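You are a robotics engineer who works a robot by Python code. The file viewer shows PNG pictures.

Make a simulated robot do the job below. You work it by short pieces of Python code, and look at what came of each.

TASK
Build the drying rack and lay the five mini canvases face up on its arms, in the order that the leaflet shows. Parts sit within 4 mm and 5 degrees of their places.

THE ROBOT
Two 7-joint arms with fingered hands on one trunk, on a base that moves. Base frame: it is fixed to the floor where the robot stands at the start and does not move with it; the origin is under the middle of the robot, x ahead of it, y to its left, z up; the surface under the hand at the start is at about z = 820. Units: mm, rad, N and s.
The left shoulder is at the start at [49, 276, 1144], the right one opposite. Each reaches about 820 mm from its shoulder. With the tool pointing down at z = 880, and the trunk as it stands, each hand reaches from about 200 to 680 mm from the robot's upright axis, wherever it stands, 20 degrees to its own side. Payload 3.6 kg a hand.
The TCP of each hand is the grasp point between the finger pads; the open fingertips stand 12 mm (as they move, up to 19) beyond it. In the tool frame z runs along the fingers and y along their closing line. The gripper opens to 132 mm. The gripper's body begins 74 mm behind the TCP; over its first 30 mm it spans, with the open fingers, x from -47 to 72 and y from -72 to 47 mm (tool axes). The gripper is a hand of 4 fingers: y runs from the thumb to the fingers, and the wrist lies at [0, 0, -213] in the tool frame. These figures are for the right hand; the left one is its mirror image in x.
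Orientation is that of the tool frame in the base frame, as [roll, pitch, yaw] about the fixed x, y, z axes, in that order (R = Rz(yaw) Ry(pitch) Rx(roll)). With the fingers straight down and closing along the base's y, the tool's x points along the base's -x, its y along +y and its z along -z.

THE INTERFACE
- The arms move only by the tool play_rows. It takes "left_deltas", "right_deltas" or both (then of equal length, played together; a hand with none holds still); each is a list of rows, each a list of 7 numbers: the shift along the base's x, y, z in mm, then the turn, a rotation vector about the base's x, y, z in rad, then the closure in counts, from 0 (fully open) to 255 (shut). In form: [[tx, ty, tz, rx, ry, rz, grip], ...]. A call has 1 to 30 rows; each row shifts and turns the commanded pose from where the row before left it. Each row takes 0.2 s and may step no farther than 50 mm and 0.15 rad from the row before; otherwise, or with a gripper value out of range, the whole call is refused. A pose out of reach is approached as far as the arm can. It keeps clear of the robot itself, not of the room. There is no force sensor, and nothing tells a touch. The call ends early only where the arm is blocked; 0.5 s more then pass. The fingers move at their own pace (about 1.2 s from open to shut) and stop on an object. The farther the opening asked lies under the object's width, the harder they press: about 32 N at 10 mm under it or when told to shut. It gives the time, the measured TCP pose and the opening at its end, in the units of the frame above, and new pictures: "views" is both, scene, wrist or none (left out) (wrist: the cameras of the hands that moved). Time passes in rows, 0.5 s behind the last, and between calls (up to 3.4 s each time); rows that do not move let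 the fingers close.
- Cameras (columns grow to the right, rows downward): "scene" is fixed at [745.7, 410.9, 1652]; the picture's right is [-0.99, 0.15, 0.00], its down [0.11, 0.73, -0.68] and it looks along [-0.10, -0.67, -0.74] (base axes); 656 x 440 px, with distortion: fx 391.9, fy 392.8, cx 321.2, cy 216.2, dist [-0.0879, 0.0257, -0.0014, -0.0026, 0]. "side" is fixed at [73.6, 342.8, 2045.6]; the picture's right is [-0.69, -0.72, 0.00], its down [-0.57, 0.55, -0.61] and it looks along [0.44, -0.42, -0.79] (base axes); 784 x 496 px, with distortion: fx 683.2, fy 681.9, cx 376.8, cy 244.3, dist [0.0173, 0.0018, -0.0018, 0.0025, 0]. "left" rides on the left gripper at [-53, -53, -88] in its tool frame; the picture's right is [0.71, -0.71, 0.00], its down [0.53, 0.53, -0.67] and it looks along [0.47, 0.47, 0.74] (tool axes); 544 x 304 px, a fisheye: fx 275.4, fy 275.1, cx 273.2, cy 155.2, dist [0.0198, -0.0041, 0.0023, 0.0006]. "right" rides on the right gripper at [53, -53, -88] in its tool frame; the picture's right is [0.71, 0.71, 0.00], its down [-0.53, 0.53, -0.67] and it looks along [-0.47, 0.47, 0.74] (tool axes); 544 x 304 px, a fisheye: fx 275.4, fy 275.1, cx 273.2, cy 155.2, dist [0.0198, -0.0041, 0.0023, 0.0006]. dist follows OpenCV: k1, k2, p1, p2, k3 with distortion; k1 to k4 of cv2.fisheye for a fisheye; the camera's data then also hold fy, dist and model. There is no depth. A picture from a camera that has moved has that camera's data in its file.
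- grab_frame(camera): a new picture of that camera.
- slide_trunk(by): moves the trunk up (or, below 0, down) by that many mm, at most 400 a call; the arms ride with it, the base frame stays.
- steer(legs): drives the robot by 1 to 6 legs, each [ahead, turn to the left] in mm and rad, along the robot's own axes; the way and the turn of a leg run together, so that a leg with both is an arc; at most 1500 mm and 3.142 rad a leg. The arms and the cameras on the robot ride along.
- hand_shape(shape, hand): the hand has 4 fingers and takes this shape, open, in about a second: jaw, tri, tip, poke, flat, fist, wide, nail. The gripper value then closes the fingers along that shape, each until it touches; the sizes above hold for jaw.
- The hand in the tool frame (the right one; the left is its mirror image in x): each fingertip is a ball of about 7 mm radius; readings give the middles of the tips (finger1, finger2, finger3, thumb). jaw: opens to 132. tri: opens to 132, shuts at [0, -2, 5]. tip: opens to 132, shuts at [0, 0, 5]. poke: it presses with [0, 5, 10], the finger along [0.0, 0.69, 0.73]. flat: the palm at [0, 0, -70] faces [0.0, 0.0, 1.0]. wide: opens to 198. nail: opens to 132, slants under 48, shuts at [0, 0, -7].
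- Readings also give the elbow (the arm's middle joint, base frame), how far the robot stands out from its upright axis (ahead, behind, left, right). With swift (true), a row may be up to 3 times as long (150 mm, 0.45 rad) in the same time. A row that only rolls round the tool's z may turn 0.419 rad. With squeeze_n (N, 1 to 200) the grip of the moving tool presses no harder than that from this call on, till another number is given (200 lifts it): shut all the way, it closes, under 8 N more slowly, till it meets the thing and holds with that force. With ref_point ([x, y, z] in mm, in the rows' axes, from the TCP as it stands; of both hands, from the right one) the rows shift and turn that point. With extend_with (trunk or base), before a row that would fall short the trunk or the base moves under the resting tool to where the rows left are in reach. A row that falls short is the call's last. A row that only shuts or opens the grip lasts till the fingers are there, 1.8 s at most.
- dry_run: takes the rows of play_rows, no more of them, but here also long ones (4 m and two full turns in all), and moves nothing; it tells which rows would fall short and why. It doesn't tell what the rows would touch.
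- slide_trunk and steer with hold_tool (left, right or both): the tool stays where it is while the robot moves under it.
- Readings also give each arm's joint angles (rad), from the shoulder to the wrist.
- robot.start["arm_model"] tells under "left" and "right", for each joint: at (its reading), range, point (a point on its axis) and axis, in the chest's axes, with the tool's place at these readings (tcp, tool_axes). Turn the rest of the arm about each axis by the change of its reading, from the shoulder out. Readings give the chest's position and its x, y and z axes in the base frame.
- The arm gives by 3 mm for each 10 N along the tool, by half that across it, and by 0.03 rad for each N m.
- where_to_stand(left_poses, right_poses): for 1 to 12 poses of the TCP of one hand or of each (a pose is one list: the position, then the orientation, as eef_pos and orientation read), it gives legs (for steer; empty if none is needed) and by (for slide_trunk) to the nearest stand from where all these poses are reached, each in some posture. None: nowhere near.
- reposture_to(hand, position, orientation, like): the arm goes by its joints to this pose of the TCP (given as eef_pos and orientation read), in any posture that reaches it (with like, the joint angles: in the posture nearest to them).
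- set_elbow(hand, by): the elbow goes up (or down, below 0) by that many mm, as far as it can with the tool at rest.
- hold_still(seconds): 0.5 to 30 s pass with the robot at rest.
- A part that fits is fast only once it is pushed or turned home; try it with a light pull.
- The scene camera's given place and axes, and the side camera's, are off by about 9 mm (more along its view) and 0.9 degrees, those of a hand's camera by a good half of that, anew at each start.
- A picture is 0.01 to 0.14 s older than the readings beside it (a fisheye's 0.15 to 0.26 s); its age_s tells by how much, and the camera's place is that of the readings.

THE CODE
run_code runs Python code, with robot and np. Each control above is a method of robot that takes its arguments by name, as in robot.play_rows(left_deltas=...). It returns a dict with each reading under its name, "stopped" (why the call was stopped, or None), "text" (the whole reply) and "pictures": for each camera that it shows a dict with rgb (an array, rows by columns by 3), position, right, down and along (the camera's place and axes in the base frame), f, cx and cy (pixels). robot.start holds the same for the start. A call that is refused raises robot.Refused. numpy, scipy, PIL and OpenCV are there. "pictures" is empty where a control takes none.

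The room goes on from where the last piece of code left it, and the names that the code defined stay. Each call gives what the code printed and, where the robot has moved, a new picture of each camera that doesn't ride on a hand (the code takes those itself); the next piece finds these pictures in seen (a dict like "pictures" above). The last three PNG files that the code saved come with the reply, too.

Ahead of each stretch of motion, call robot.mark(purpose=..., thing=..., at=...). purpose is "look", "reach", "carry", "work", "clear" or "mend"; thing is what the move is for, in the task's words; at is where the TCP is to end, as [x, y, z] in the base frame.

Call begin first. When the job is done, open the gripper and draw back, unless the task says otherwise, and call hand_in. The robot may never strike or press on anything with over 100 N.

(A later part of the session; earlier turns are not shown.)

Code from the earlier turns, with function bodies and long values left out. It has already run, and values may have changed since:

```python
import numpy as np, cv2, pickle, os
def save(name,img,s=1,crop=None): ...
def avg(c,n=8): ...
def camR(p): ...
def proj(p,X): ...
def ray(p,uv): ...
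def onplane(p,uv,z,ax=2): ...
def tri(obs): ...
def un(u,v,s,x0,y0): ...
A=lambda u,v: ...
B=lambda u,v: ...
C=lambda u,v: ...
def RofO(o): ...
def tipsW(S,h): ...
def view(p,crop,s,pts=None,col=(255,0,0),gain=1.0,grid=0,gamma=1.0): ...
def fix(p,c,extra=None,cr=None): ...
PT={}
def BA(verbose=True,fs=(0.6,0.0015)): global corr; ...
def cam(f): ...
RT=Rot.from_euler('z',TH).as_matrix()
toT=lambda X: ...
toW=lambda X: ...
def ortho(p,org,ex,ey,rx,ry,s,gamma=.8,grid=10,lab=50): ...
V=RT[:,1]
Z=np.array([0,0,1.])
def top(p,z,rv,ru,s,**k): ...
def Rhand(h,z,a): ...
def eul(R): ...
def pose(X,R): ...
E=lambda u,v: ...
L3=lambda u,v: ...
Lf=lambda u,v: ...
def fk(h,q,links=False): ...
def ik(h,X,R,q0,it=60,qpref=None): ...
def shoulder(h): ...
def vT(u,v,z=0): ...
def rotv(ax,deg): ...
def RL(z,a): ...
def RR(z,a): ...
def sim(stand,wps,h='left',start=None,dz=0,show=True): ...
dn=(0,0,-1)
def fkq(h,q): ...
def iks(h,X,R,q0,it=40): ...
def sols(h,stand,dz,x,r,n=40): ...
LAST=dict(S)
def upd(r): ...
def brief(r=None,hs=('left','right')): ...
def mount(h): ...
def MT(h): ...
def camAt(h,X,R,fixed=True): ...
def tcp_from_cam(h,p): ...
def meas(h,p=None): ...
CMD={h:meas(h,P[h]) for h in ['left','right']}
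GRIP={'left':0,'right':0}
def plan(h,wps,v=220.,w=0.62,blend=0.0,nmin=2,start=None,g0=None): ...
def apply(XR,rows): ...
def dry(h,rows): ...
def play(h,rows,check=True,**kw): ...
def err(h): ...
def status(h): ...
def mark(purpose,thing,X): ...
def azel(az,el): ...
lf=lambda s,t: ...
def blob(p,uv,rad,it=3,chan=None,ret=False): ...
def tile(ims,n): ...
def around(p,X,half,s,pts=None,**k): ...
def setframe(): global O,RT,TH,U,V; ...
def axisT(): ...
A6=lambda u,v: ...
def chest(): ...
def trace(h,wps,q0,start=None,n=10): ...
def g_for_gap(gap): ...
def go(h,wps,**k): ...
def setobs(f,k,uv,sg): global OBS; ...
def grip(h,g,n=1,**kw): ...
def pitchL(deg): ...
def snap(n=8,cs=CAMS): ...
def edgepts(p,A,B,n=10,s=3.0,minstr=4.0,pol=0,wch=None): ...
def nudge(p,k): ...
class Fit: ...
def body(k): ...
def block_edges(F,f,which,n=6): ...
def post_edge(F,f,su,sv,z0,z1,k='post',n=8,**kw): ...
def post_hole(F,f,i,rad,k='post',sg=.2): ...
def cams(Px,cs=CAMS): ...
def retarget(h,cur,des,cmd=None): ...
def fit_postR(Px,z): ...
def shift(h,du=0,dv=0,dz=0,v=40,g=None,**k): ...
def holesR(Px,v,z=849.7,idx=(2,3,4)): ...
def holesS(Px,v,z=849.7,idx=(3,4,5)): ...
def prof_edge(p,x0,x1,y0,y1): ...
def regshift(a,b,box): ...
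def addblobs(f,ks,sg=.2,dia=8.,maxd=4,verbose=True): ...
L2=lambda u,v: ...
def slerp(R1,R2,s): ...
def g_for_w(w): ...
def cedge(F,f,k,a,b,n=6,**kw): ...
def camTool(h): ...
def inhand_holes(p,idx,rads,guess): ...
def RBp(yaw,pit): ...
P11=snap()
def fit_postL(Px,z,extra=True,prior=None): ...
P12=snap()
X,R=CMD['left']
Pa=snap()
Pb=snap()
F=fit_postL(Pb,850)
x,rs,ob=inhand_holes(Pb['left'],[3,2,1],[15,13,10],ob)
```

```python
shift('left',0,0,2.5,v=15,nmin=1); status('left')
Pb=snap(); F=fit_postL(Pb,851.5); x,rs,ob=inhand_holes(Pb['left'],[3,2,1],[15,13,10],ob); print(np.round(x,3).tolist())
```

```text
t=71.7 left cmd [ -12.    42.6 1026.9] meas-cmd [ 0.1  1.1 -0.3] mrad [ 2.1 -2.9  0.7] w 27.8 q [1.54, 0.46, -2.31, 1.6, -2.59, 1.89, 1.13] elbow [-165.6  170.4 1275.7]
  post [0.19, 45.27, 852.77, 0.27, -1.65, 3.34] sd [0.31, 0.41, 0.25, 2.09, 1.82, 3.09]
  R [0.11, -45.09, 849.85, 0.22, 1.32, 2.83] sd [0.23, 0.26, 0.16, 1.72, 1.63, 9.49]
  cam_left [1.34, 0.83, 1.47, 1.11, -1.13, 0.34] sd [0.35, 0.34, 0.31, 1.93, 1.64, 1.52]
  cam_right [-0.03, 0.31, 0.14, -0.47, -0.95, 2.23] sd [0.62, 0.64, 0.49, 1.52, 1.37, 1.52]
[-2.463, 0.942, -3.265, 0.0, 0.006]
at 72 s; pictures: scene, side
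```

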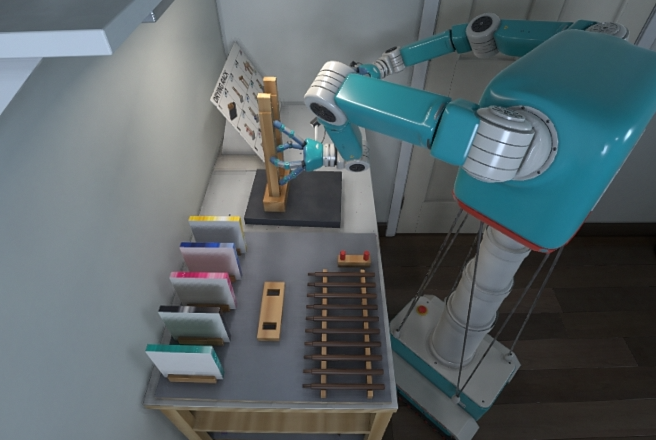

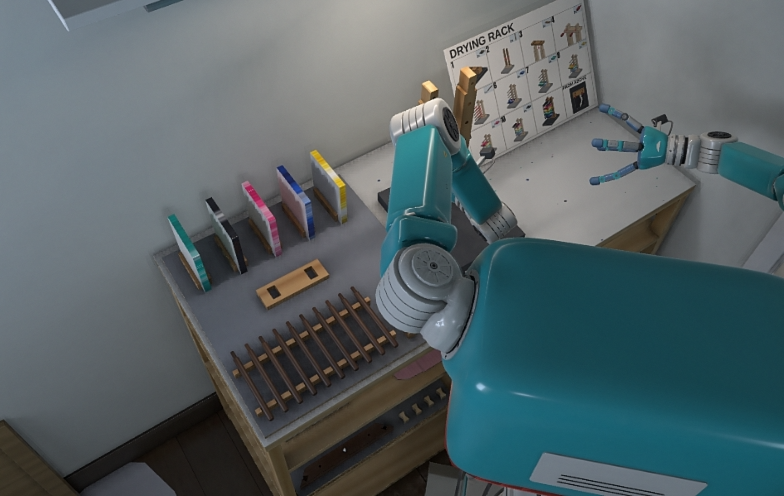

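```python
X,R=CMD['left']
go('left',[(X-Z*9.5,R,None,20)]); status('left')
mark('clear','the second post',X+vT(-70,40,10))
X,R=CMD['left']
go('left',[(X+Z*3.5,R,None,20)],nmin=1); grip('left',g_for_w(50))
wps=[(X+vT(-30,0,5),rotv(V,4)@R,None,100),(X+vT(-65,45,10),rotv(V,28)@R,None,180)]
go('left',wps); status('left')
r=upd(robot.hand_shape(shape='jaw',hand='left')); GRIP['left']=0
P13=snap(8)
save('l.png',view(P13['left'],(0,0,544,304),3,gamma=.9)); save('r.png',view(P13['right'],(130,0,400,180),5,gamma=.7))
```

```text
t=72.6 left cmd [ -12.    42.6 1017.4] meas-cmd [-0.3  0.2  4.2] mrad [ 1.2 -7.8  0.9] w 27.8 q [1.52, 0.45, -2.31, 1.58, -2.6, 1.89, 1.14] elbow [-167.6  171.6 1270.5]
t=76.6 left cmd [ -77.    87.6 1027.4] meas-cmd [0.5 1.1 0.2] mrad [ 2.6 -0.2  0.1] w 50.3 q [1.66, 0.74, -2.14, 2.08, -2.41, 1.73, 1.1] elbow [-134.7  228.4 1341.6]
at 78 s; pictures: scene, side, l.png, r.png
```

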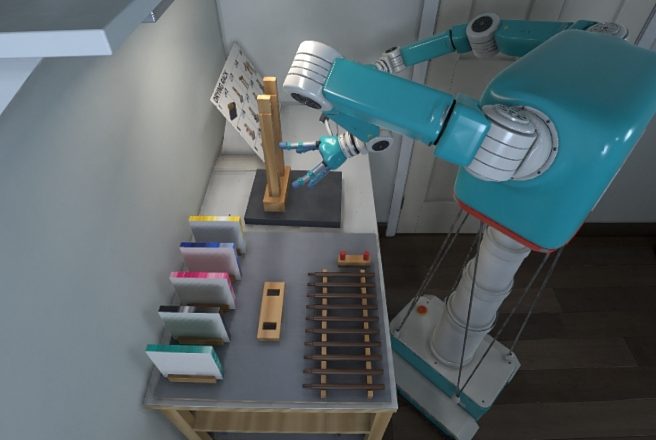

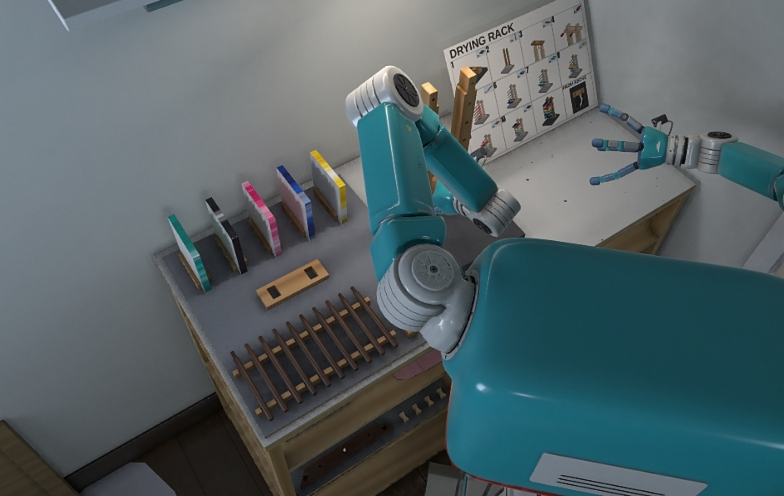

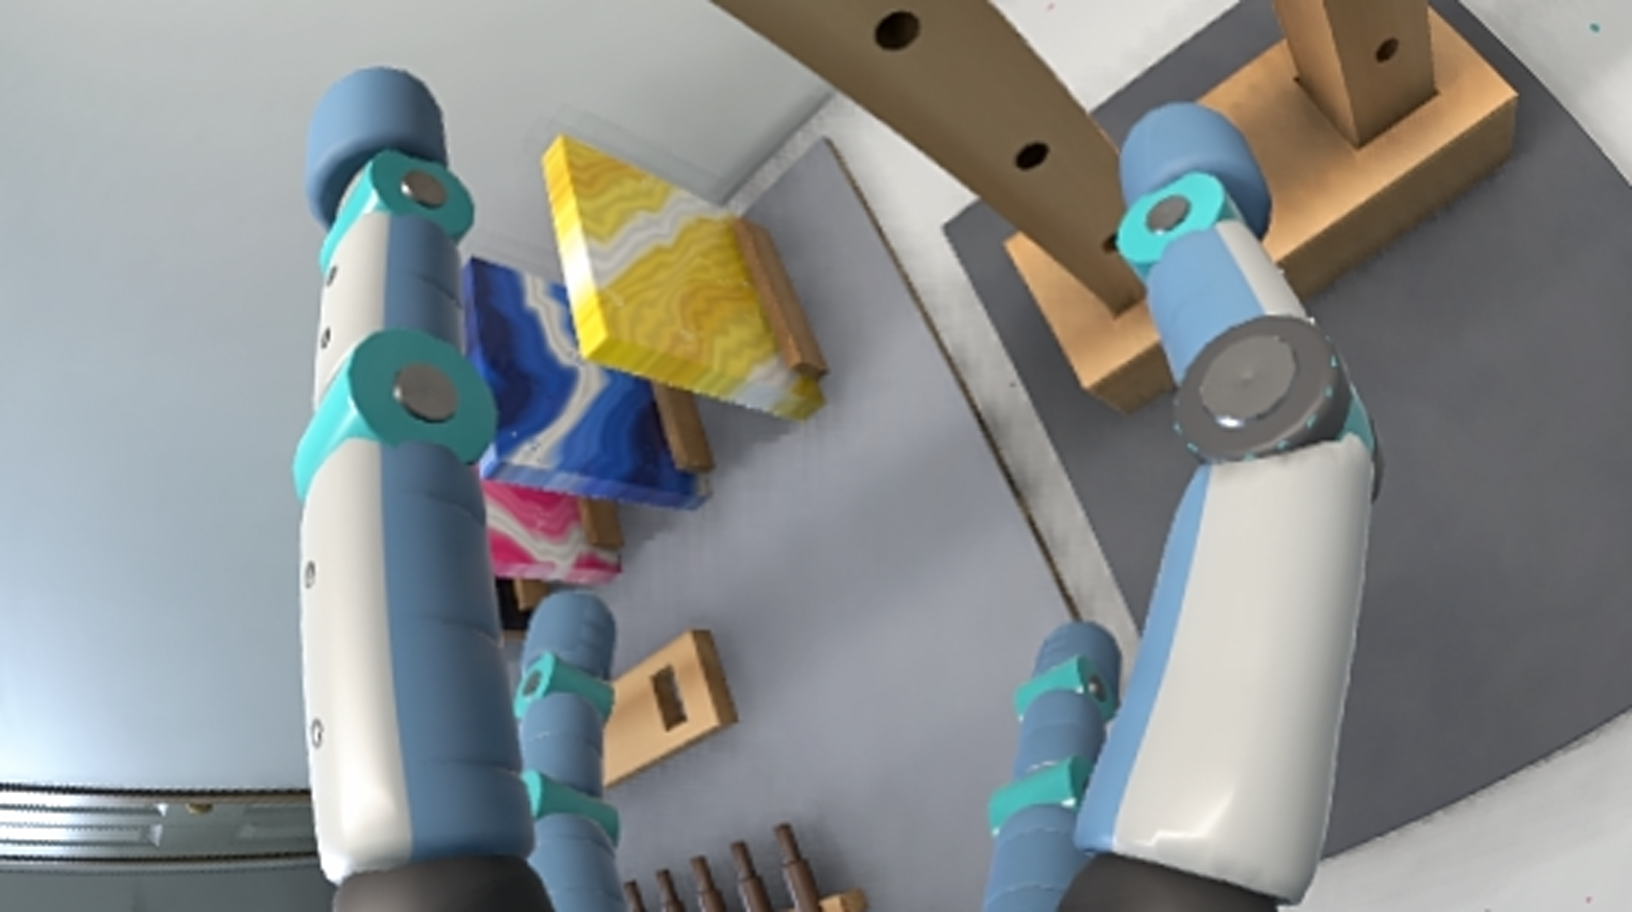

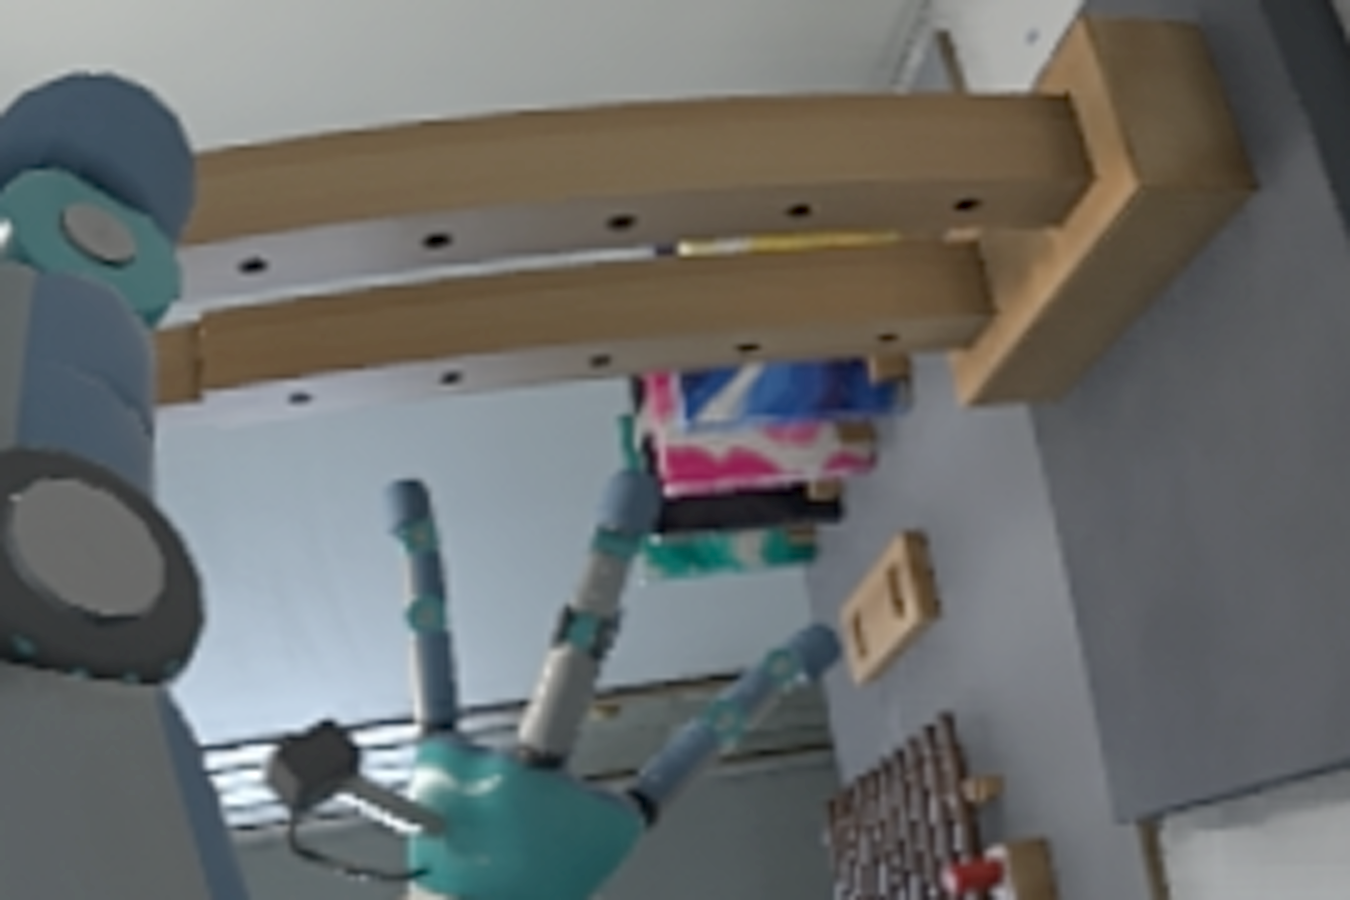

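```python
TIPS=lambda r:np.array([[-r,0,5],[0,r,5],[r,0,5],[0,-r,5.]])
def showpath(h,rows,pts,step=2):
    for i in list(range(0,len(rows),step))+[len(rows)]:
        x,r=apply(CMD[h],rows[:i]); print(i,toT(x+pts@r.T).round().tolist())
db=PT['bar_h2']-PT['bar_h1']; db[2]=0; db/=np.linalg.norm(db); Gb=(PT['bar_h1']+PT['bar_h2'])/2; Gb[2]=842.5; print(toT(Gb),db@RT)
Rb=Rhand('left',-Z,db)
wps=[(toW([-75,190,1010]),RL((.5,0,-1),(.45,-.9,.2)),40),(toW([-38,365,925]),Rb,g_for_gap(66)),(Gb+Z*38,Rb,None,120)]
rows=plan('left',wps,v=220,w=.7,blend=.4); print(len(rows),dry('left',rows)); showpath('left',rows,np.r_[TIPS(70),[[-60,-60,-100]]])
```

```text
[-33.5 389.9 842.5] [ 0. -1.  0.]
16 every row is in reach
0 [[-40.0, 88.0, 1087.0], [-75.0, 158.0, 1027.0], [-105.0, 88.0, 963.0], [-70.0, 18.0, 1024.0], [-135.0, 23.0, 1126.0]]
2 [[-36.0, 96.0, 1083.0], [-73.0, 168.0, 1026.0], [-109.0, 100.0, 963.0], [-72.0, 28.0, 1020.0], [-130.0, 33.0, 1126.0]]
4 [[-26.0, 122.0, 1068.0], [-67.0, 200.0, 1023.0], [-119.0, 138.0, 965.0], [-78.0, 61.0, 1011.0], [-114.0, 63.0, 1126.0]]
6 [[-15.0, 155.0, 1046.0], [-58.0, 240.0, 1016.0], [-129.0, 188.0, 970.0], [-86.0, 103.0, 999.0], [-93.0, 100.0, 1121.0]]
8 [[-5.0, 201.0, 1011.0], [-40.0, 292.0, 995.0], [-125.0, 254.0, 962.0], [-90.0, 163.0, 978.0], [-73.0, 152.0, 1098.0]]
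10 [[7.0, 260.0, 964.0], [-14.0, 357.0, 958.0], [-109.0, 336.0, 941.0], [-89.0, 239.0, 947.0], [-52.0, 218.0, 1061.0]]
12 [[13.0, 311.0, 918.0], [6.0, 410.0, 917.0], [-93.0, 403.0, 914.0], [-85.0, 304.0, 915.0], [-37.0, 273.0, 1022.0]]
14 [[17.0, 337.0, 885.0], [13.0, 436.0, 885.0], [-86.0, 432.0, 885.0], [-82.0, 333.0, 885.0], [-31.0, 300.0, 990.0]]
16 [[18.0, 342.0, 875.0], [14.0, 441.0, 875.0], [-85.0, 438.0, 875.0], [-81.0, 339.0, 875.0], [-30.0, 305.0, 980.0]]
at 78 s; pictures: scene, side
```

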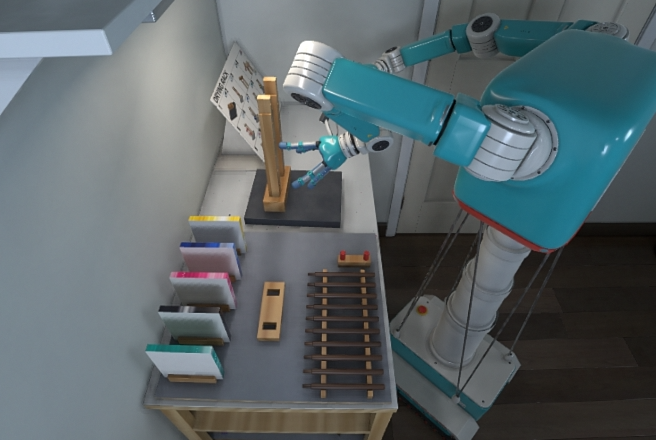

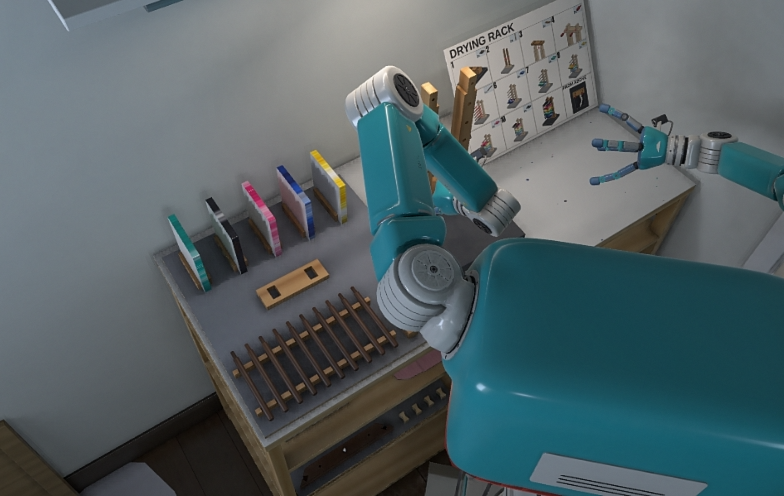

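```python
mark('reach','the top bar',Gb)
play('left',rows,check=False); status('left'); print(LAST['left_fingertips'])
P14=snap(8)
def bar_edges(F,f,which,k='bar',n=5,**kw):
    B_=body(k); d=lambda x:x['bd']  # half u, half v, thickness, hole half u, hole half v ; origin at the top centre
    D={'f':lambda x:((-d(x)[0],-70,0),(-d(x)[0],70,0)),'b':lambda x:((d(x)[0],-70,0),(d(x)[0],70,0)),'l':lambda x:((-21,d(x)[1],0),(21,d(x)[1],0)),'r':lambda x:((-21,-d(x)[1],0),(21,-d(x)[1],0)),
       'f_':lambda x:((-d(x)[0],-70,-d(x)[2]),(-d(x)[0],70,-d(x)[2])),'l_':lambda x:((-21,d(x)[1],-d(x)[2]),(21,d(x)[1],-d(x)[2])),'r_':lambda x:((-21,-d(x)[1],-d(x)[2]),(21,-d(x)[1],-d(x)[2]))}
    for nm,a,b in [('R',-72,-50),('M',-12,12),('L',48,72)]:
        D['f'+nm]=lambda x,a=a,b=b:((-d(x)[0],a,0),(-d(x)[0],b,0)); D['b'+nm]=lambda x,a=a,b=b:((d(x)[0],a,0),(d(x)[0],b,0))
    for nm,v in [('R',-45),('L',45)]:
        for z,sf in [(0,''),(1,'_')]:
            D[nm+'f'+sf]=lambda x,v=v,z=z:((-d(x)[3],v-6,-z*d(x)[2]),(-d(x)[3],v+6,-z*d(x)[2])); D[nm+'b'+sf]=lambda x,v=v,z=z:((d(x)[3],v-6,-z*d(x)[2]),(d(x)[3],v+6,-z*d(x)[2]))
            D[nm+'l'+sf]=lambda x,v=v,z=z:((-12,v+d(x)[4],-z*d(x)[2]),(12,v+d(x)[4],-z*d(x)[2])); D[nm+'r'+sf]=lambda x,v=v,z=z:((-12,v-d(x)[4],-z*d(x)[2]),(12,v-d(x)[4],-z*d(x)[2]))
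    for w in which.split(): F.edge(f,lambda x,w=w:tuple(B_(x,q) for q in D[w](x)),n=n*2 if w in('f','b','f_') else n,**kw)
cs=cams(P14); cs.update(l10=cam('l10'),side0=fix(P13['side'],'side'),scene0=fix(P13['scene'],'scene')); del cs['side'],cs['scene']
F=Fit(cs,{'bar':([-33.5,389.9,842.8,0,0,34],[3,3,1.5,1,1,20]),'bd':([25,75.5,14,16,9],[1.5,2,1.5,1.5,1.5])},campri={'side0':(.5,.5),'scene0':(.5,.5)})
bar_edges(F,'left','f b l Lf Lb Ll Lr Rf Rb Rl Rr Ll_'); bar_edges(F,'l10','bM bL l Lf Lb Ll Lr'); bar_edges(F,'side0','f b l r Lf Lb Ll Lr Rf Rb Rl Rr f_'); bar_edges(F,'scene0','f b l r Lf Lb Rf Rb Ll Rl')
F.solve(searches=(5,3,1.5)); F.report()
save('a.png',F.draw('left',(0,0,544,304),3)); save('b.png',F.draw('side0',(245,250,340,315),10))
```

```text
t=81.0 left cmd [-33.5 389.9 880.5] meas-cmd [ 0.4  0.5 -1.2] mrad [-1.1  0.5 -3.4] w 100.2 q [1.28, 1.6, -2.19, 1.72, -1.4, 0.58, -1.39] elbow [-153.9  505.5 1329.5]
[[-55.9, 0.3, 6.4], [-0.1, 55.9, 6.0], [56.7, 0.0, 4.6], [-0.4, -55.6, 4.5]]
  bar [-33.32, 390.27, 841.92, -0.09, 0.12, 39.44] sd [0.47, 0.48, 0.63, 0.94, 0.99, 1.51]
  bd [24.94, 75.14, 14.12, 15.56, 9.54] sd [0.06, 0.12, 0.19, 0.05, 0.04]
  cam_right [0.0, -0.0, -0.0, -0.0, -0.0, 0.0] sd [1.0, 1.0, 1.0, 2.5, 2.5, 2.5]
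  cam_left [0.26, -0.37, -1.89, -0.75, 0.15, -0.38] sd [0.53, 0.62, 0.48, 1.93, 1.99, 1.96]
  cam_l10 [-0.17, -0.28, 0.22, -0.31, -0.37, 0.65] sd [0.59, 0.59, 0.61, 2.3, 2.19, 1.98]
  cam_side0 [-0.02, 0.11, -0.01, -0.15, -0.03, -0.02] sd [0.44, 0.44, 0.49, 0.35, 0.36, 0.49]
  cam_scene0 [-0.12, 0.28, -0.2, -0.26, -0.14, -0.01] sd [0.42, 0.42, 0.49, 0.43, 0.43, 0.49]
left0:9/-0.07 left1:9/-0.02 left2:5/-0.18 left3:5/-0.05 left4:5/0.01 left5:5/0.39 left6:5/-0.03 left7:5/0.14 left8:5/0.04 left9:5/-0.17 left10:5/0.07 left11:5/-0.01 l1012:5/0.05 l1013:5/-0.03 l1014:5/0.09 l1015:5/-0.09 l1016:5/0.05 l1017:5/0.01 l1018:5/-0.05 side019:10/-0.06 side020:10/-0.03 side021:5/-0.22 side022:5/-0.07 side023:5/0.15 side024:5/0.03 side025:5/0.12 side026:5/0.04 side027:5/0.19 side028:5/0.00 side029:5/0.04 side030:5/0.02 side031:10/-0.02 scene032:10/0.03 scene033:10/-0.06 scene034:5/0.16 scene035:5/-0.04 scene036:5/-0.02 scene037:5/0.01 scene038:5/0.06 scene039:5/-0.10 scene040:5/0.11 scene041:5/-0.13
[]
at 81 s; pictures: scene, side, a.png, b.png
```

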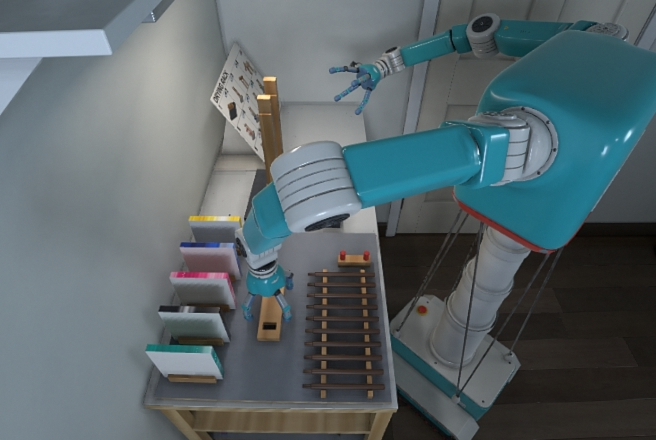

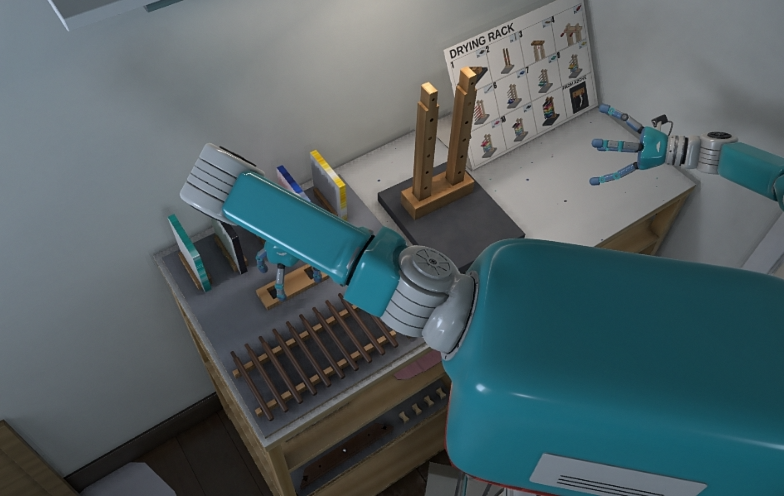

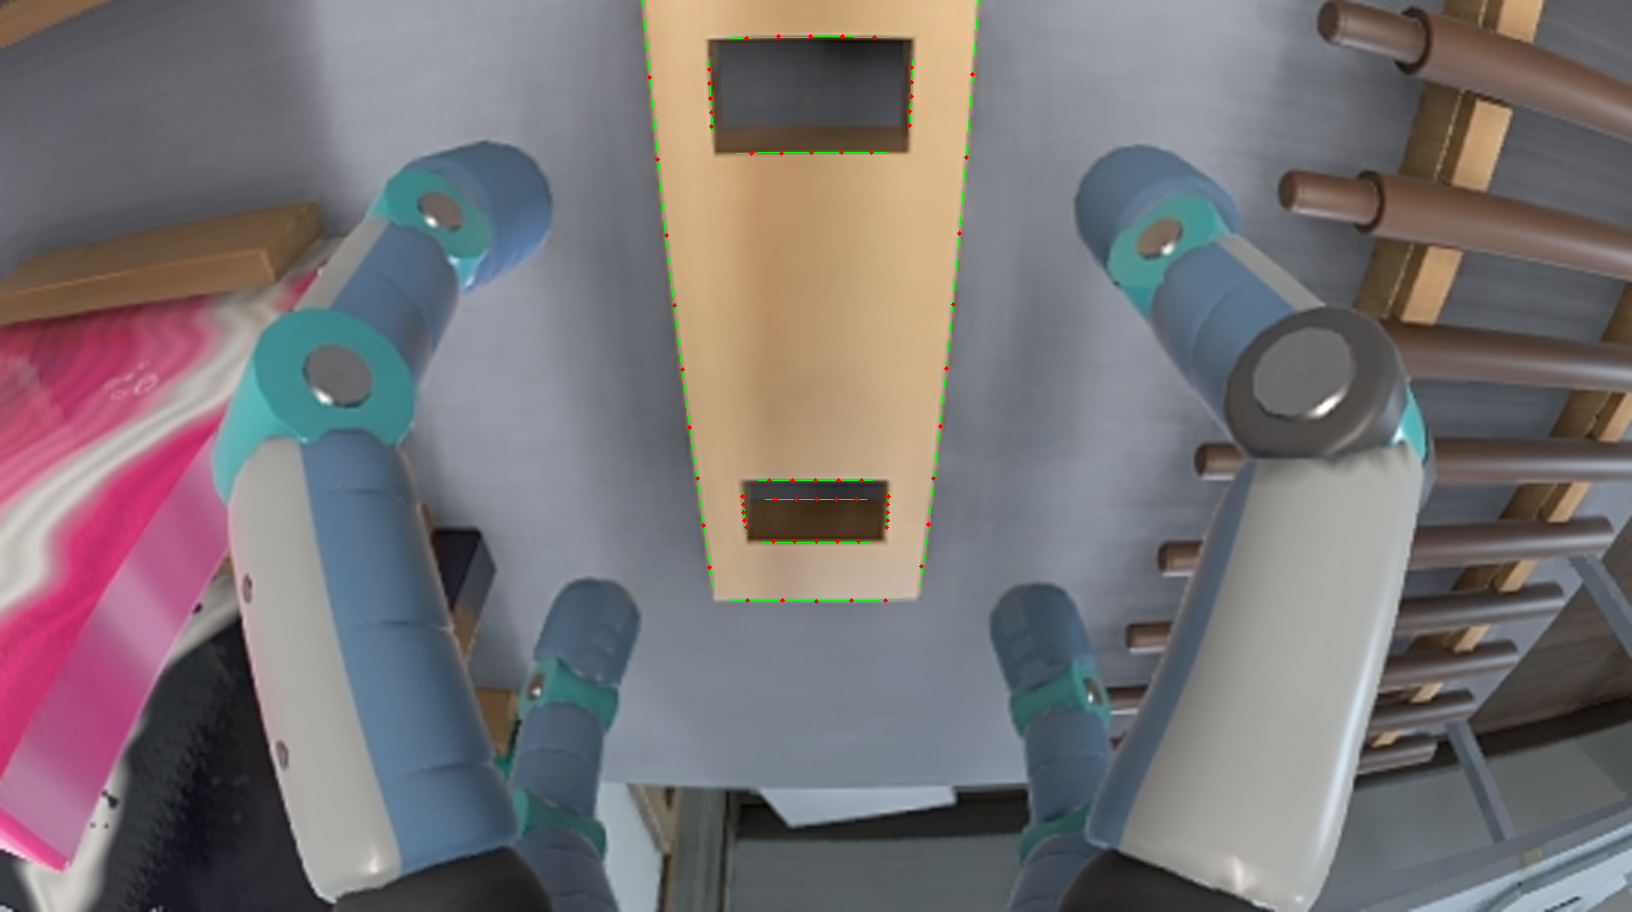

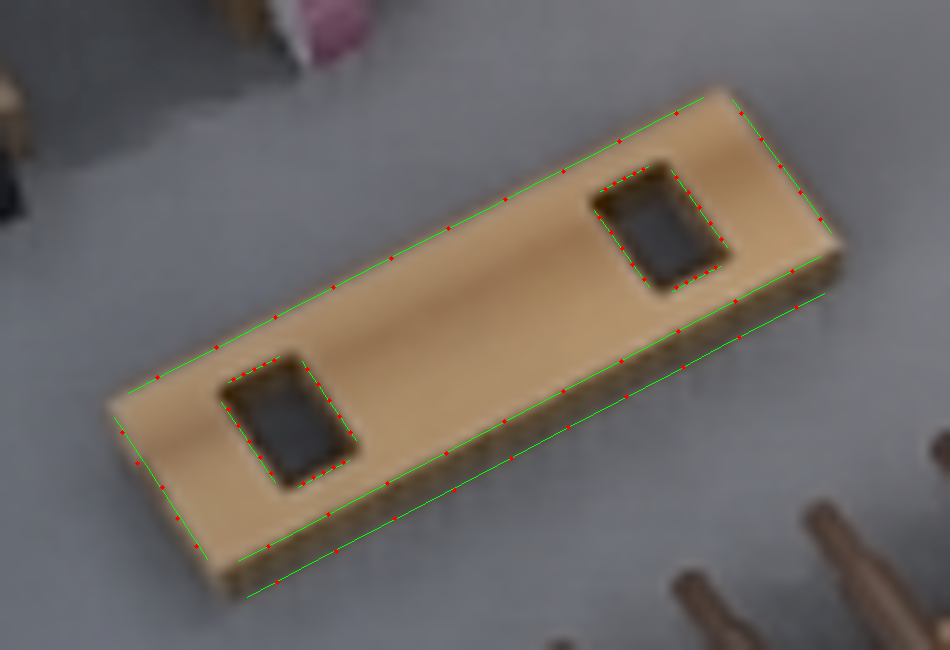

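```python
BD=F.x['bd'].copy(); xb=F.x['bar']
Gb=toW([xb[0]-.2,xb[1],841.5]); Rb=rotv(Z,np.degrees(xb[5]*1e-3))@RL(dn,(0,-1,0))
go('left',[(Gb,Rb,g_for_gap(62))],v=80); status('left')
grip('left',255); print(LAST['left_fingertips'],LAST['left_gripper_width'])
mark('carry','the top bar',toW([0,0,1165]))
go('left',[(Gb+vT(-4,-6,40),Rb)],v=100); status('left')
def inhand_bar(p):
    c=camAt('left',toW([0,0,0]),RL(dn,(0,-1,0))); c['rgb']=p['rgb']
    F=Fit({'left':c},{'bar':([0,0,2,0,0,0],[3,3,4,40,40,20]),'bd':(BD,[.05,.1,.15,.05,.05])},campri={'left':(.001,.001)})
    bar_edges(F,'left','fM bM l Lf Lb Ll Lr Rf Rb Rl Rr'); F.solve(searches=(8,4,1.5),show=['bar']); return F
P15=snap(6,['left','right']); F=inhand_bar(P15['left'])
save('a.png',F.draw('left',(0,0,544,304),3)); save('b.png',view(P15['right'],(250,60,350,160),8,gamma=.7))
```

```text
t=82.5 left cmd [-33.5 390.3 841.5] meas-cmd [-0.6  0.1  0.2] mrad [-0.4  0.3  4. ] w 93.2 q [1.18, 1.5, -2.18, 1.63, -1.38, 0.49, -1.38] elbow [-140.5  488.3 1309.5]
[[-39.4, 0.7, 5.4], [0.1, 39.1, 5.2], [41.2, -0.4, 5.2], [-0.4, -42.0, 4.8]] 68.0
t=85.3 left cmd [-37.5 384.3 881.5] meas-cmd [ 0.3  0.4 -0.8] mrad [-1.8  1.2  2.9] w 67.0 q [1.22, 1.61, -2.11, 1.74, -1.45, 0.61, -1.33] elbow [-153.   507.2 1329.8]
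  bar [-0.98, 0.03, 2.54, 0.56, 6.26, -1.46] sd [0.04, 0.1, 0.16, 1.99, 6.81, 0.86]
at 85 s; pictures: scene, side, a.png, b.png
```

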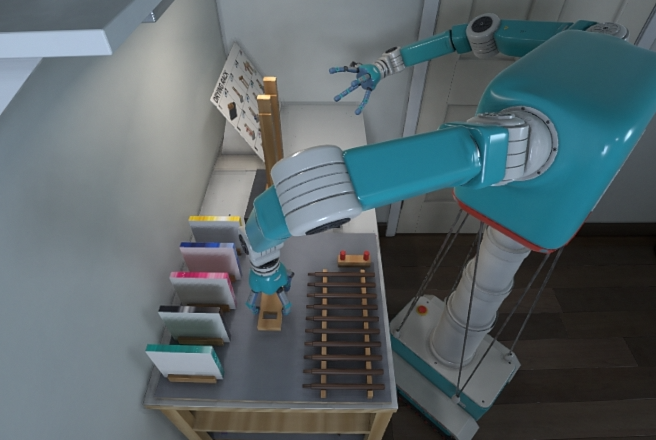

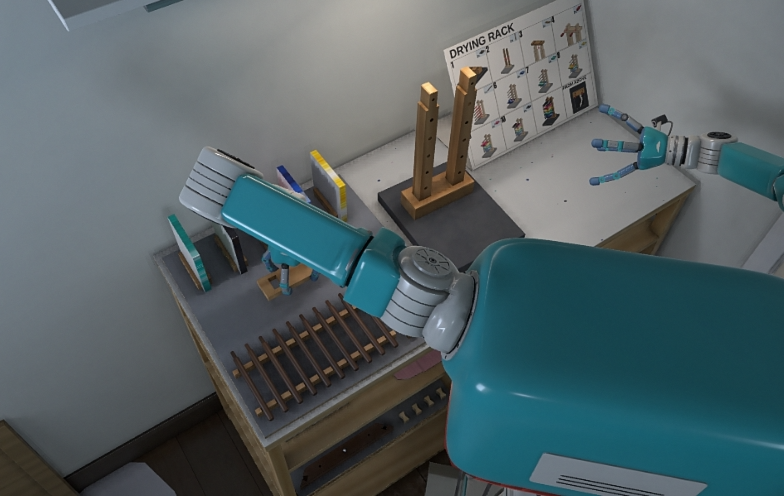

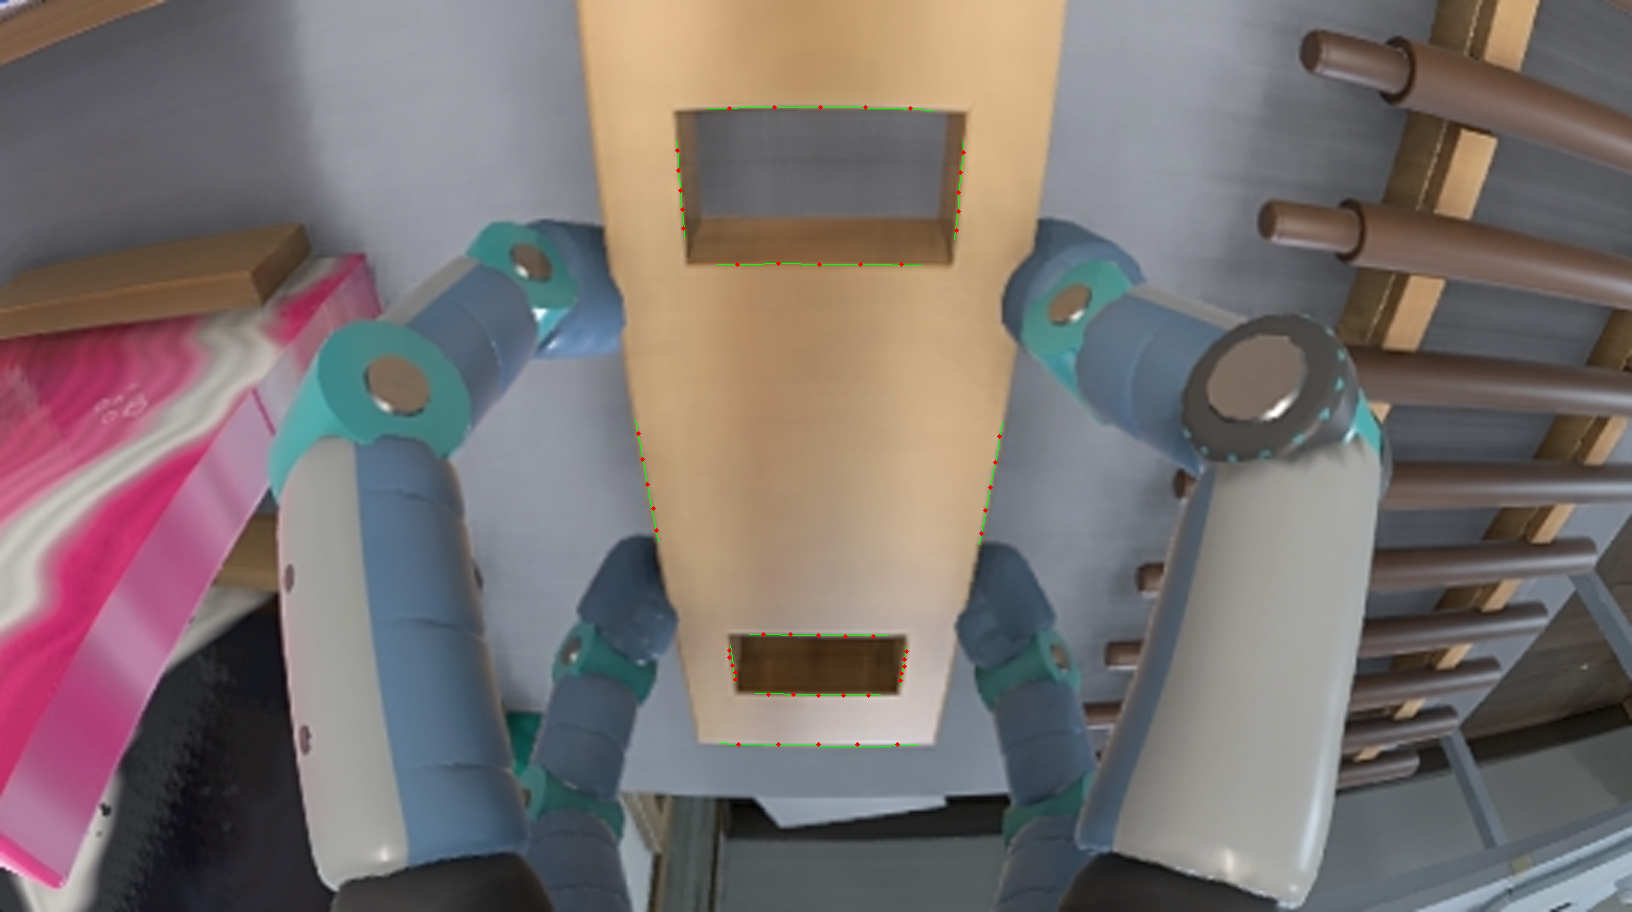

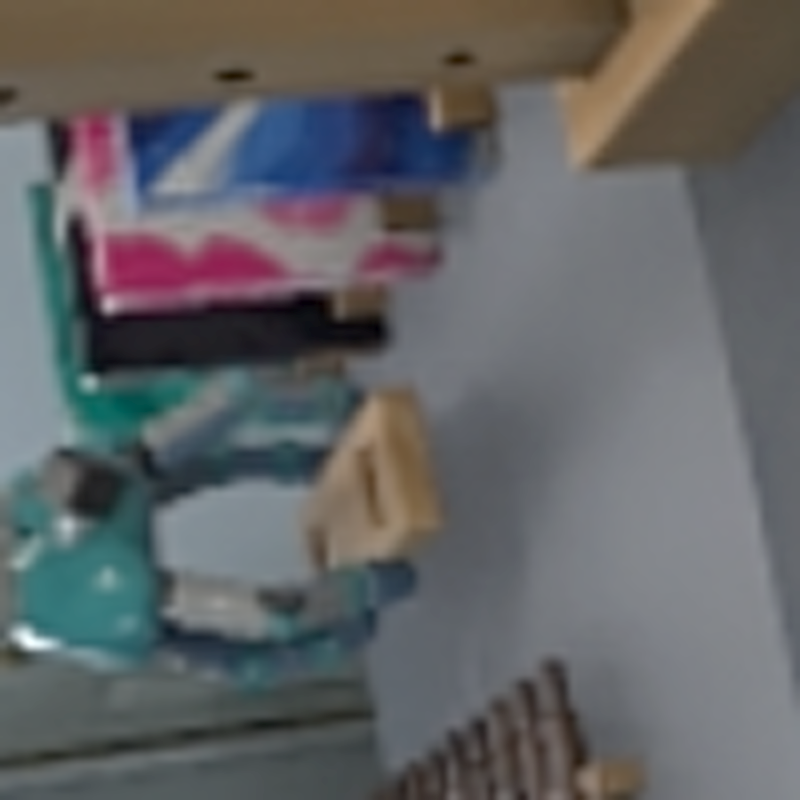

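```python
def tenon_edges(F,f,k,which,**kw):
    B_=body(k); t=lambda x:x['tn']  # half v, shoulder z, top z
    D={'tl':lambda x:((-11,t(x)[0],t(x)[2]),(11,t(x)[0],t(x)[2])),'tr':lambda x:((-11,-t(x)[0],t(x)[2]),(11,-t(x)[0],t(x)[2])),
       'tf':lambda x:((-15,-6,t(x)[2]),(-15,6,t(x)[2])),'tb':lambda x:((15,-6,t(x)[2]),(15,6,t(x)[2])),
       'sl':lambda x:((-12,15,t(x)[1]),(12,15,t(x)[1])),'sr':lambda x:((-12,-t(x)[0],t(x)[1]),(12,-t(x)[0],t(x)[1]))}
    for su,a in((-1,'f'),(1,'b')):
        for sv,b in((-1,'r'),(1,'l')): D['v'+a+b]=lambda x,su=su,sv=sv:((15*su,sv*t(x)[0],t(x)[1]+12),(15*su,sv*t(x)[0],t(x)[2]-5))
    for w in which.split(): F.edge(f,lambda x,w=w:tuple(B_(x,q) for q in D[w](x)),n=4,**kw)
P14b=dict(P14); 
F=Fit(cams(P14,['scene','side','right']),{'L':([0.1,45,849.8,0,0,0],[.3,.3,.2,5,5,10]),'R':([0.1,-45,849.8,0,0,0],[.3,.3,.2,5,5,10]),'blk':([30.05,79.9,16.05],[.1,.15,.1]),'pw':([14.95],[.05]),'tn':([9,305,345],[1,4,4])})
block_edges(F,'right','front right Rf Rr Lf'); block_edges(F,'side','front left right')
for k in 'LR':
    for i in range(5): post_hole(F,'right',i,5 if k=='R' else 4,k=k); post_hole(F,'side',i,3,k=k,sg=.25)
    post_hole(F,'side',5,3,k=k)
    post_edge(F,'right',1,-1,90,280,k=k); post_edge(F,'side',1,1,120,290,k=k); post_edge(F,'side',-1,-1,100,290,k=k)
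    tenon_edges(F,'side',k,'tl tr tf tb sl vbl vfr'); tenon_edges(F,'scene',k,'tr tl vbl' if k=='L' else 'tr')
tenon_edges(F,'scene','L','sl'); tenon_edges(F,'right','L','sr'); post_edge(F,'scene',1,1,150,290,k='L')
F.solve(); F.report(); FP=F
save('a.png',F.draw('side',(405,60,490,130),14)); save('b.png',F.draw('scene',(248,68,295,130),14))
```

```text
L [0.15, 45.04, 849.83, 0.17, -0.14, 0.05] sd [0.23, 0.25, 0.15, 1.37, 1.33, 8.24]
  R [0.16, -44.99, 849.79, 0.17, -0.75, 0.99] sd [0.23, 0.25, 0.14, 1.43, 1.4, 8.4]
  blk [30.07, 80.0, 16.04] sd [0.1, 0.14, 0.1]
  pw [14.92] sd [0.04]
  tn [9.1, 304.69, 343.26] sd [0.17, 0.3, 0.29]
  cam_scene [-0.08, -0.18, 0.22, -0.05, 0.03, -0.04] sd [0.89, 0.91, 1.43, 0.84, 0.84, 0.98]
  cam_side [0.16, 0.16, 0.46, -0.16, -0.06, 0.14] sd [1.06, 1.04, 1.28, 0.69, 0.69, 0.93]
  cam_right [-0.08, 0.26, 0.56, -0.61, 0.44, 0.75] sd [0.64, 0.65, 0.42, 1.52, 1.38, 1.56]
right0:6/-0.10 right1:6/0.01 right2:6/0.05 right3:6/0.01 right4:6/0.01 side5:6/-0.04 side6:6/-0.13 side7:4/1.19 right8:8/-0.01 side9:8/0.05 side10:8/0.04 side11:4/-0.23 side12:4/-0.31 side13:4/0.12 side14:4/0.28 side15:4/-0.08 side16:4/0.30 side17:4/0.10 scene18:4/0.13 scene19:4/-0.10 scene20:4/0.11 right21:8/-0.06 side22:8/0.07 side23:8/-0.02 side24:4/-0.27 side25:4/-0.31 side26:4/0.13 side27:4/0.25 side28:4/-0.08 side29:4/0.11 side30:3/0.29 scene31:4/0.10 scene32:4/-0.09 right33:4/-0.19 scene34:7/0.02
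[('right', [0.06, 0.04]), ('side', [0.24, -0.1]), ('right', [-0.15, 0.04]), ('side', [0.1, 0.0]), ('right', [-0.04, 0.04]), ('side', [-0.06, 0.09]), ('right', [-0.04, -0.06]), ('side', [-0.16, 0.09]), ('right', [0.11, 0.04]), ('side', [-0.09, 0.02]), ('side', [-0.04, 0.03]), ('right', [0.04, 0.06]), ('side', [0.24, -0.15]), ('right', [0.04, 0.09]), ('side', [0.1, 0.02]), ('right', [-0.1, 0.04]), ('side', [-0.05, 0.12]), ('right', [0.02, 0.01]), ('side', [0.08, -0.02]), ('right', [-0.05, 0.01]), ('side', [-0.47, 0.42]), ('side', [-0.03, 0.04])]
at 85 s; pictures: a.png, b.png
```

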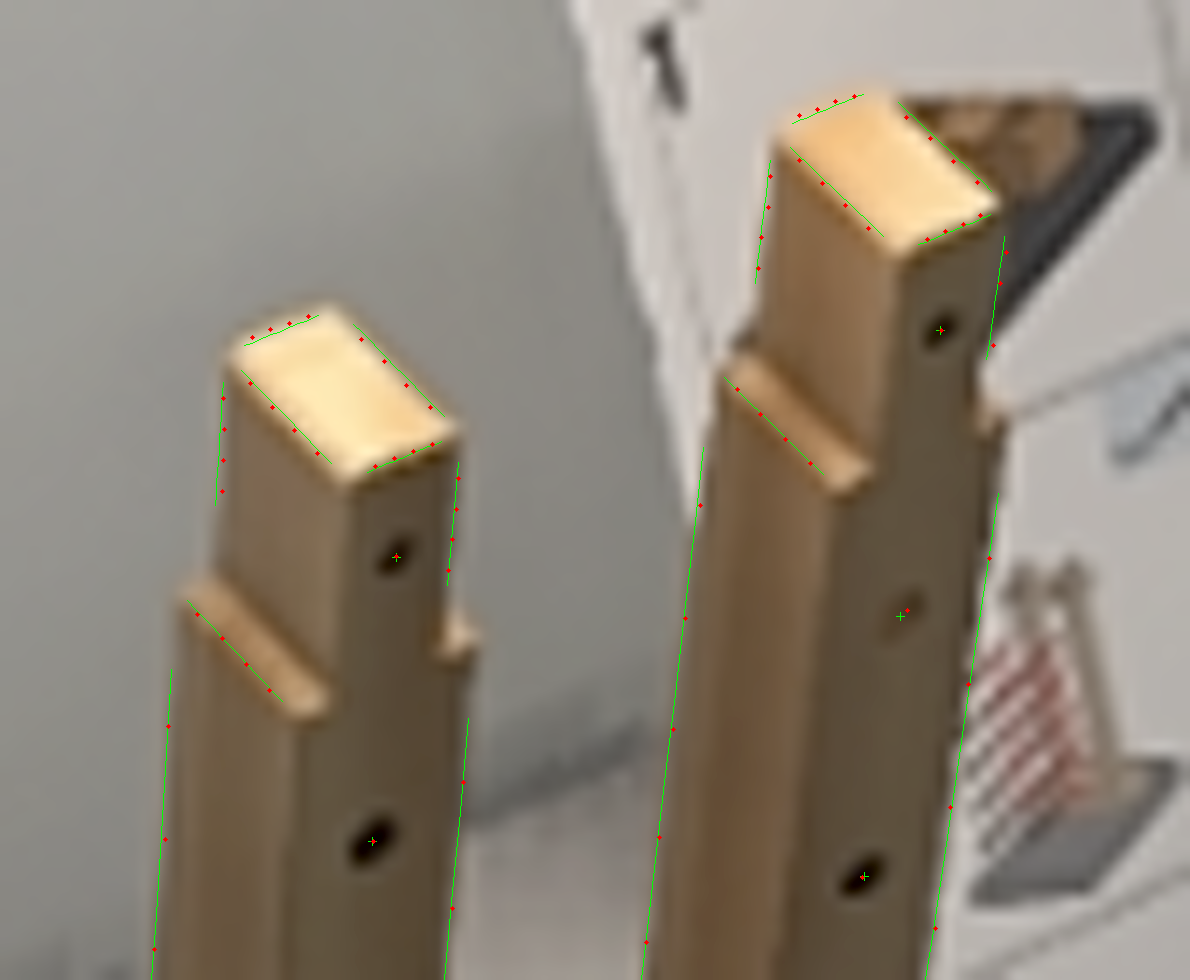

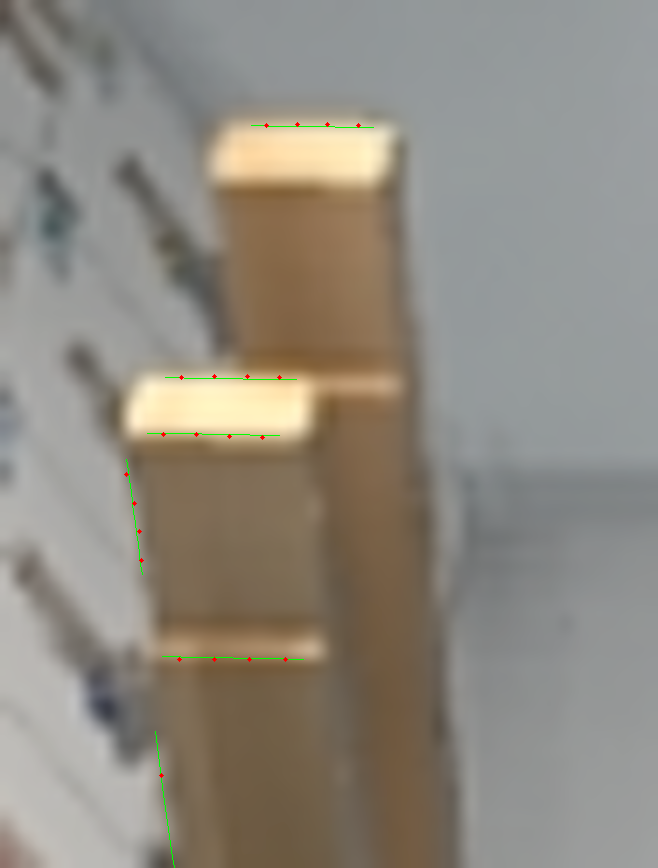

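```python
Rb2=RL(dn,(0,-1,0)); Xh=toW([1.1,0,1212])
wps=[(toW([-45,320,1060]),slerp(Rb,Rb2,.5)),(toW([-25,200,1216]),Rb2),(toW([-5,60,1220]),Rb2),(Xh,Rb2,None,110)]
rows=plan('left',wps,v=210,blend=.3); print(len(rows),dry('left',rows)); showpath('left',rows,np.array([[53,53,12],[-53,-53,12],[0,0,-213.]]))
trace('left',[(str(i),w[0],w[1]) for i,w in enumerate(wps)],LAST['left_joint angles'])
```

```text
19 every row is in reach
0 [[-40.0, 459.0, 869.0], [-35.0, 309.0, 869.0], [-38.0, 384.0, 1094.0]]
2 [[-41.0, 451.0, 893.0], [-36.0, 301.0, 893.0], [-39.0, 376.0, 1118.0]]
4 [[-44.0, 426.0, 962.0], [-39.0, 276.0, 962.0], [-41.0, 351.0, 1187.0]]
6 [[-45.0, 395.0, 1037.0], [-41.0, 245.0, 1037.0], [-43.0, 320.0, 1262.0]]
8 [[-39.0, 351.0, 1105.0], [-37.0, 201.0, 1105.0], [-38.0, 276.0, 1330.0]]
10 [[-30.0, 301.0, 1168.0], [-29.0, 151.0, 1168.0], [-29.0, 226.0, 1393.0]]
12 [[-20.0, 236.0, 1203.0], [-20.0, 87.0, 1203.0], [-20.0, 161.0, 1428.0]]
14 [[-9.0, 160.0, 1207.0], [-9.0, 10.0, 1207.0], [-9.0, 85.0, 1432.0]]
16 [[-2.0, 104.0, 1204.0], [-2.0, -46.0, 1204.0], [-2.0, 29.0, 1429.0]]
18 [[1.0, 78.0, 1200.0], [1.0, -72.0, 1200.0], [1.0, 3.0, 1425.0]]
19 [[1.0, 75.0, 1200.0], [1.0, -75.0, 1200.0], [1.0, 0.0, 1425.0]]
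0        [1.62, 1.83, -1.92, 1.98, -1.4, 1.16, -1.24] err 0.0 0.0 minmargin 0.46 elbow [-192.   543.9 1382.6]
1        [1.88, 1.53, -1.73, 1.68, -1.19, 1.56, -1.16] err 0.0 0.0 minmargin 0.45 elbow [-155.4  458.3 1421.8]
2        [1.85, 1.08, -1.71, 1.23, -1.13, 1.56, -1.16] err 0.0 0.0 minmargin 0.44 elbow [-135.5  318.2 1422.4]
3        [1.83, 0.85, -1.7, 0.93, -1.12, 1.59, -1.22] err 0.0 0.0 minmargin 0.42 elbow [-145.1  249.2 1407.1]
at 85 s; pictures: scene, side
```

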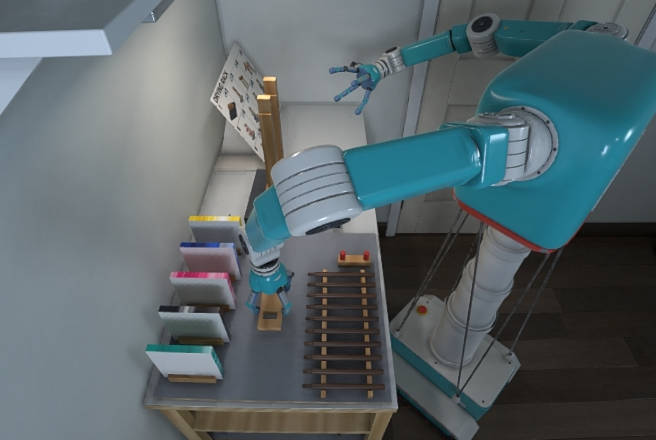

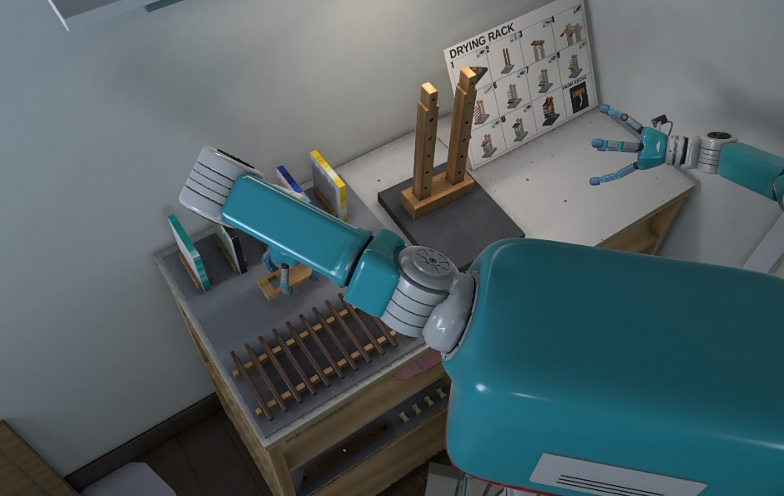

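```python
Xh=toW([1.1,0,1213])
wps=[(toW([-45,325,1060]),slerp(Rb,Rb2,.5)),(toW([-25,205,1224]),Rb2),(toW([-3,40,1226]),Rb2),(Xh,Rb2,None,90)]
go('left',wps,v=210,blend=.3); status('left')
P16=snap()
save('l.png',view(P16['left'],(0,0,544,304),3,gamma=.9)); save('r.png',view(P16['right'],(60,0,260,130),7,gamma=.7)); save('a.png',tile([view(P16['scene'],(230,40,320,130),10,gamma=.8),view(P16['side'],(400,40,490,130),10,gamma=.8)],2))
```

```text
t=89.6 left cmd [   1.1    0.  1213. ] meas-cmd [0.6 0.4 0.6] mrad [ 0.6 -0.4 -2.8] w 66.9 q [1.82, 0.86, -1.67, 0.93, -1.14, 1.61, -1.23] elbow [-146.4  249.2 1406.2]
at 90 s; pictures: scene, side, l.png, r.png, a.png
```

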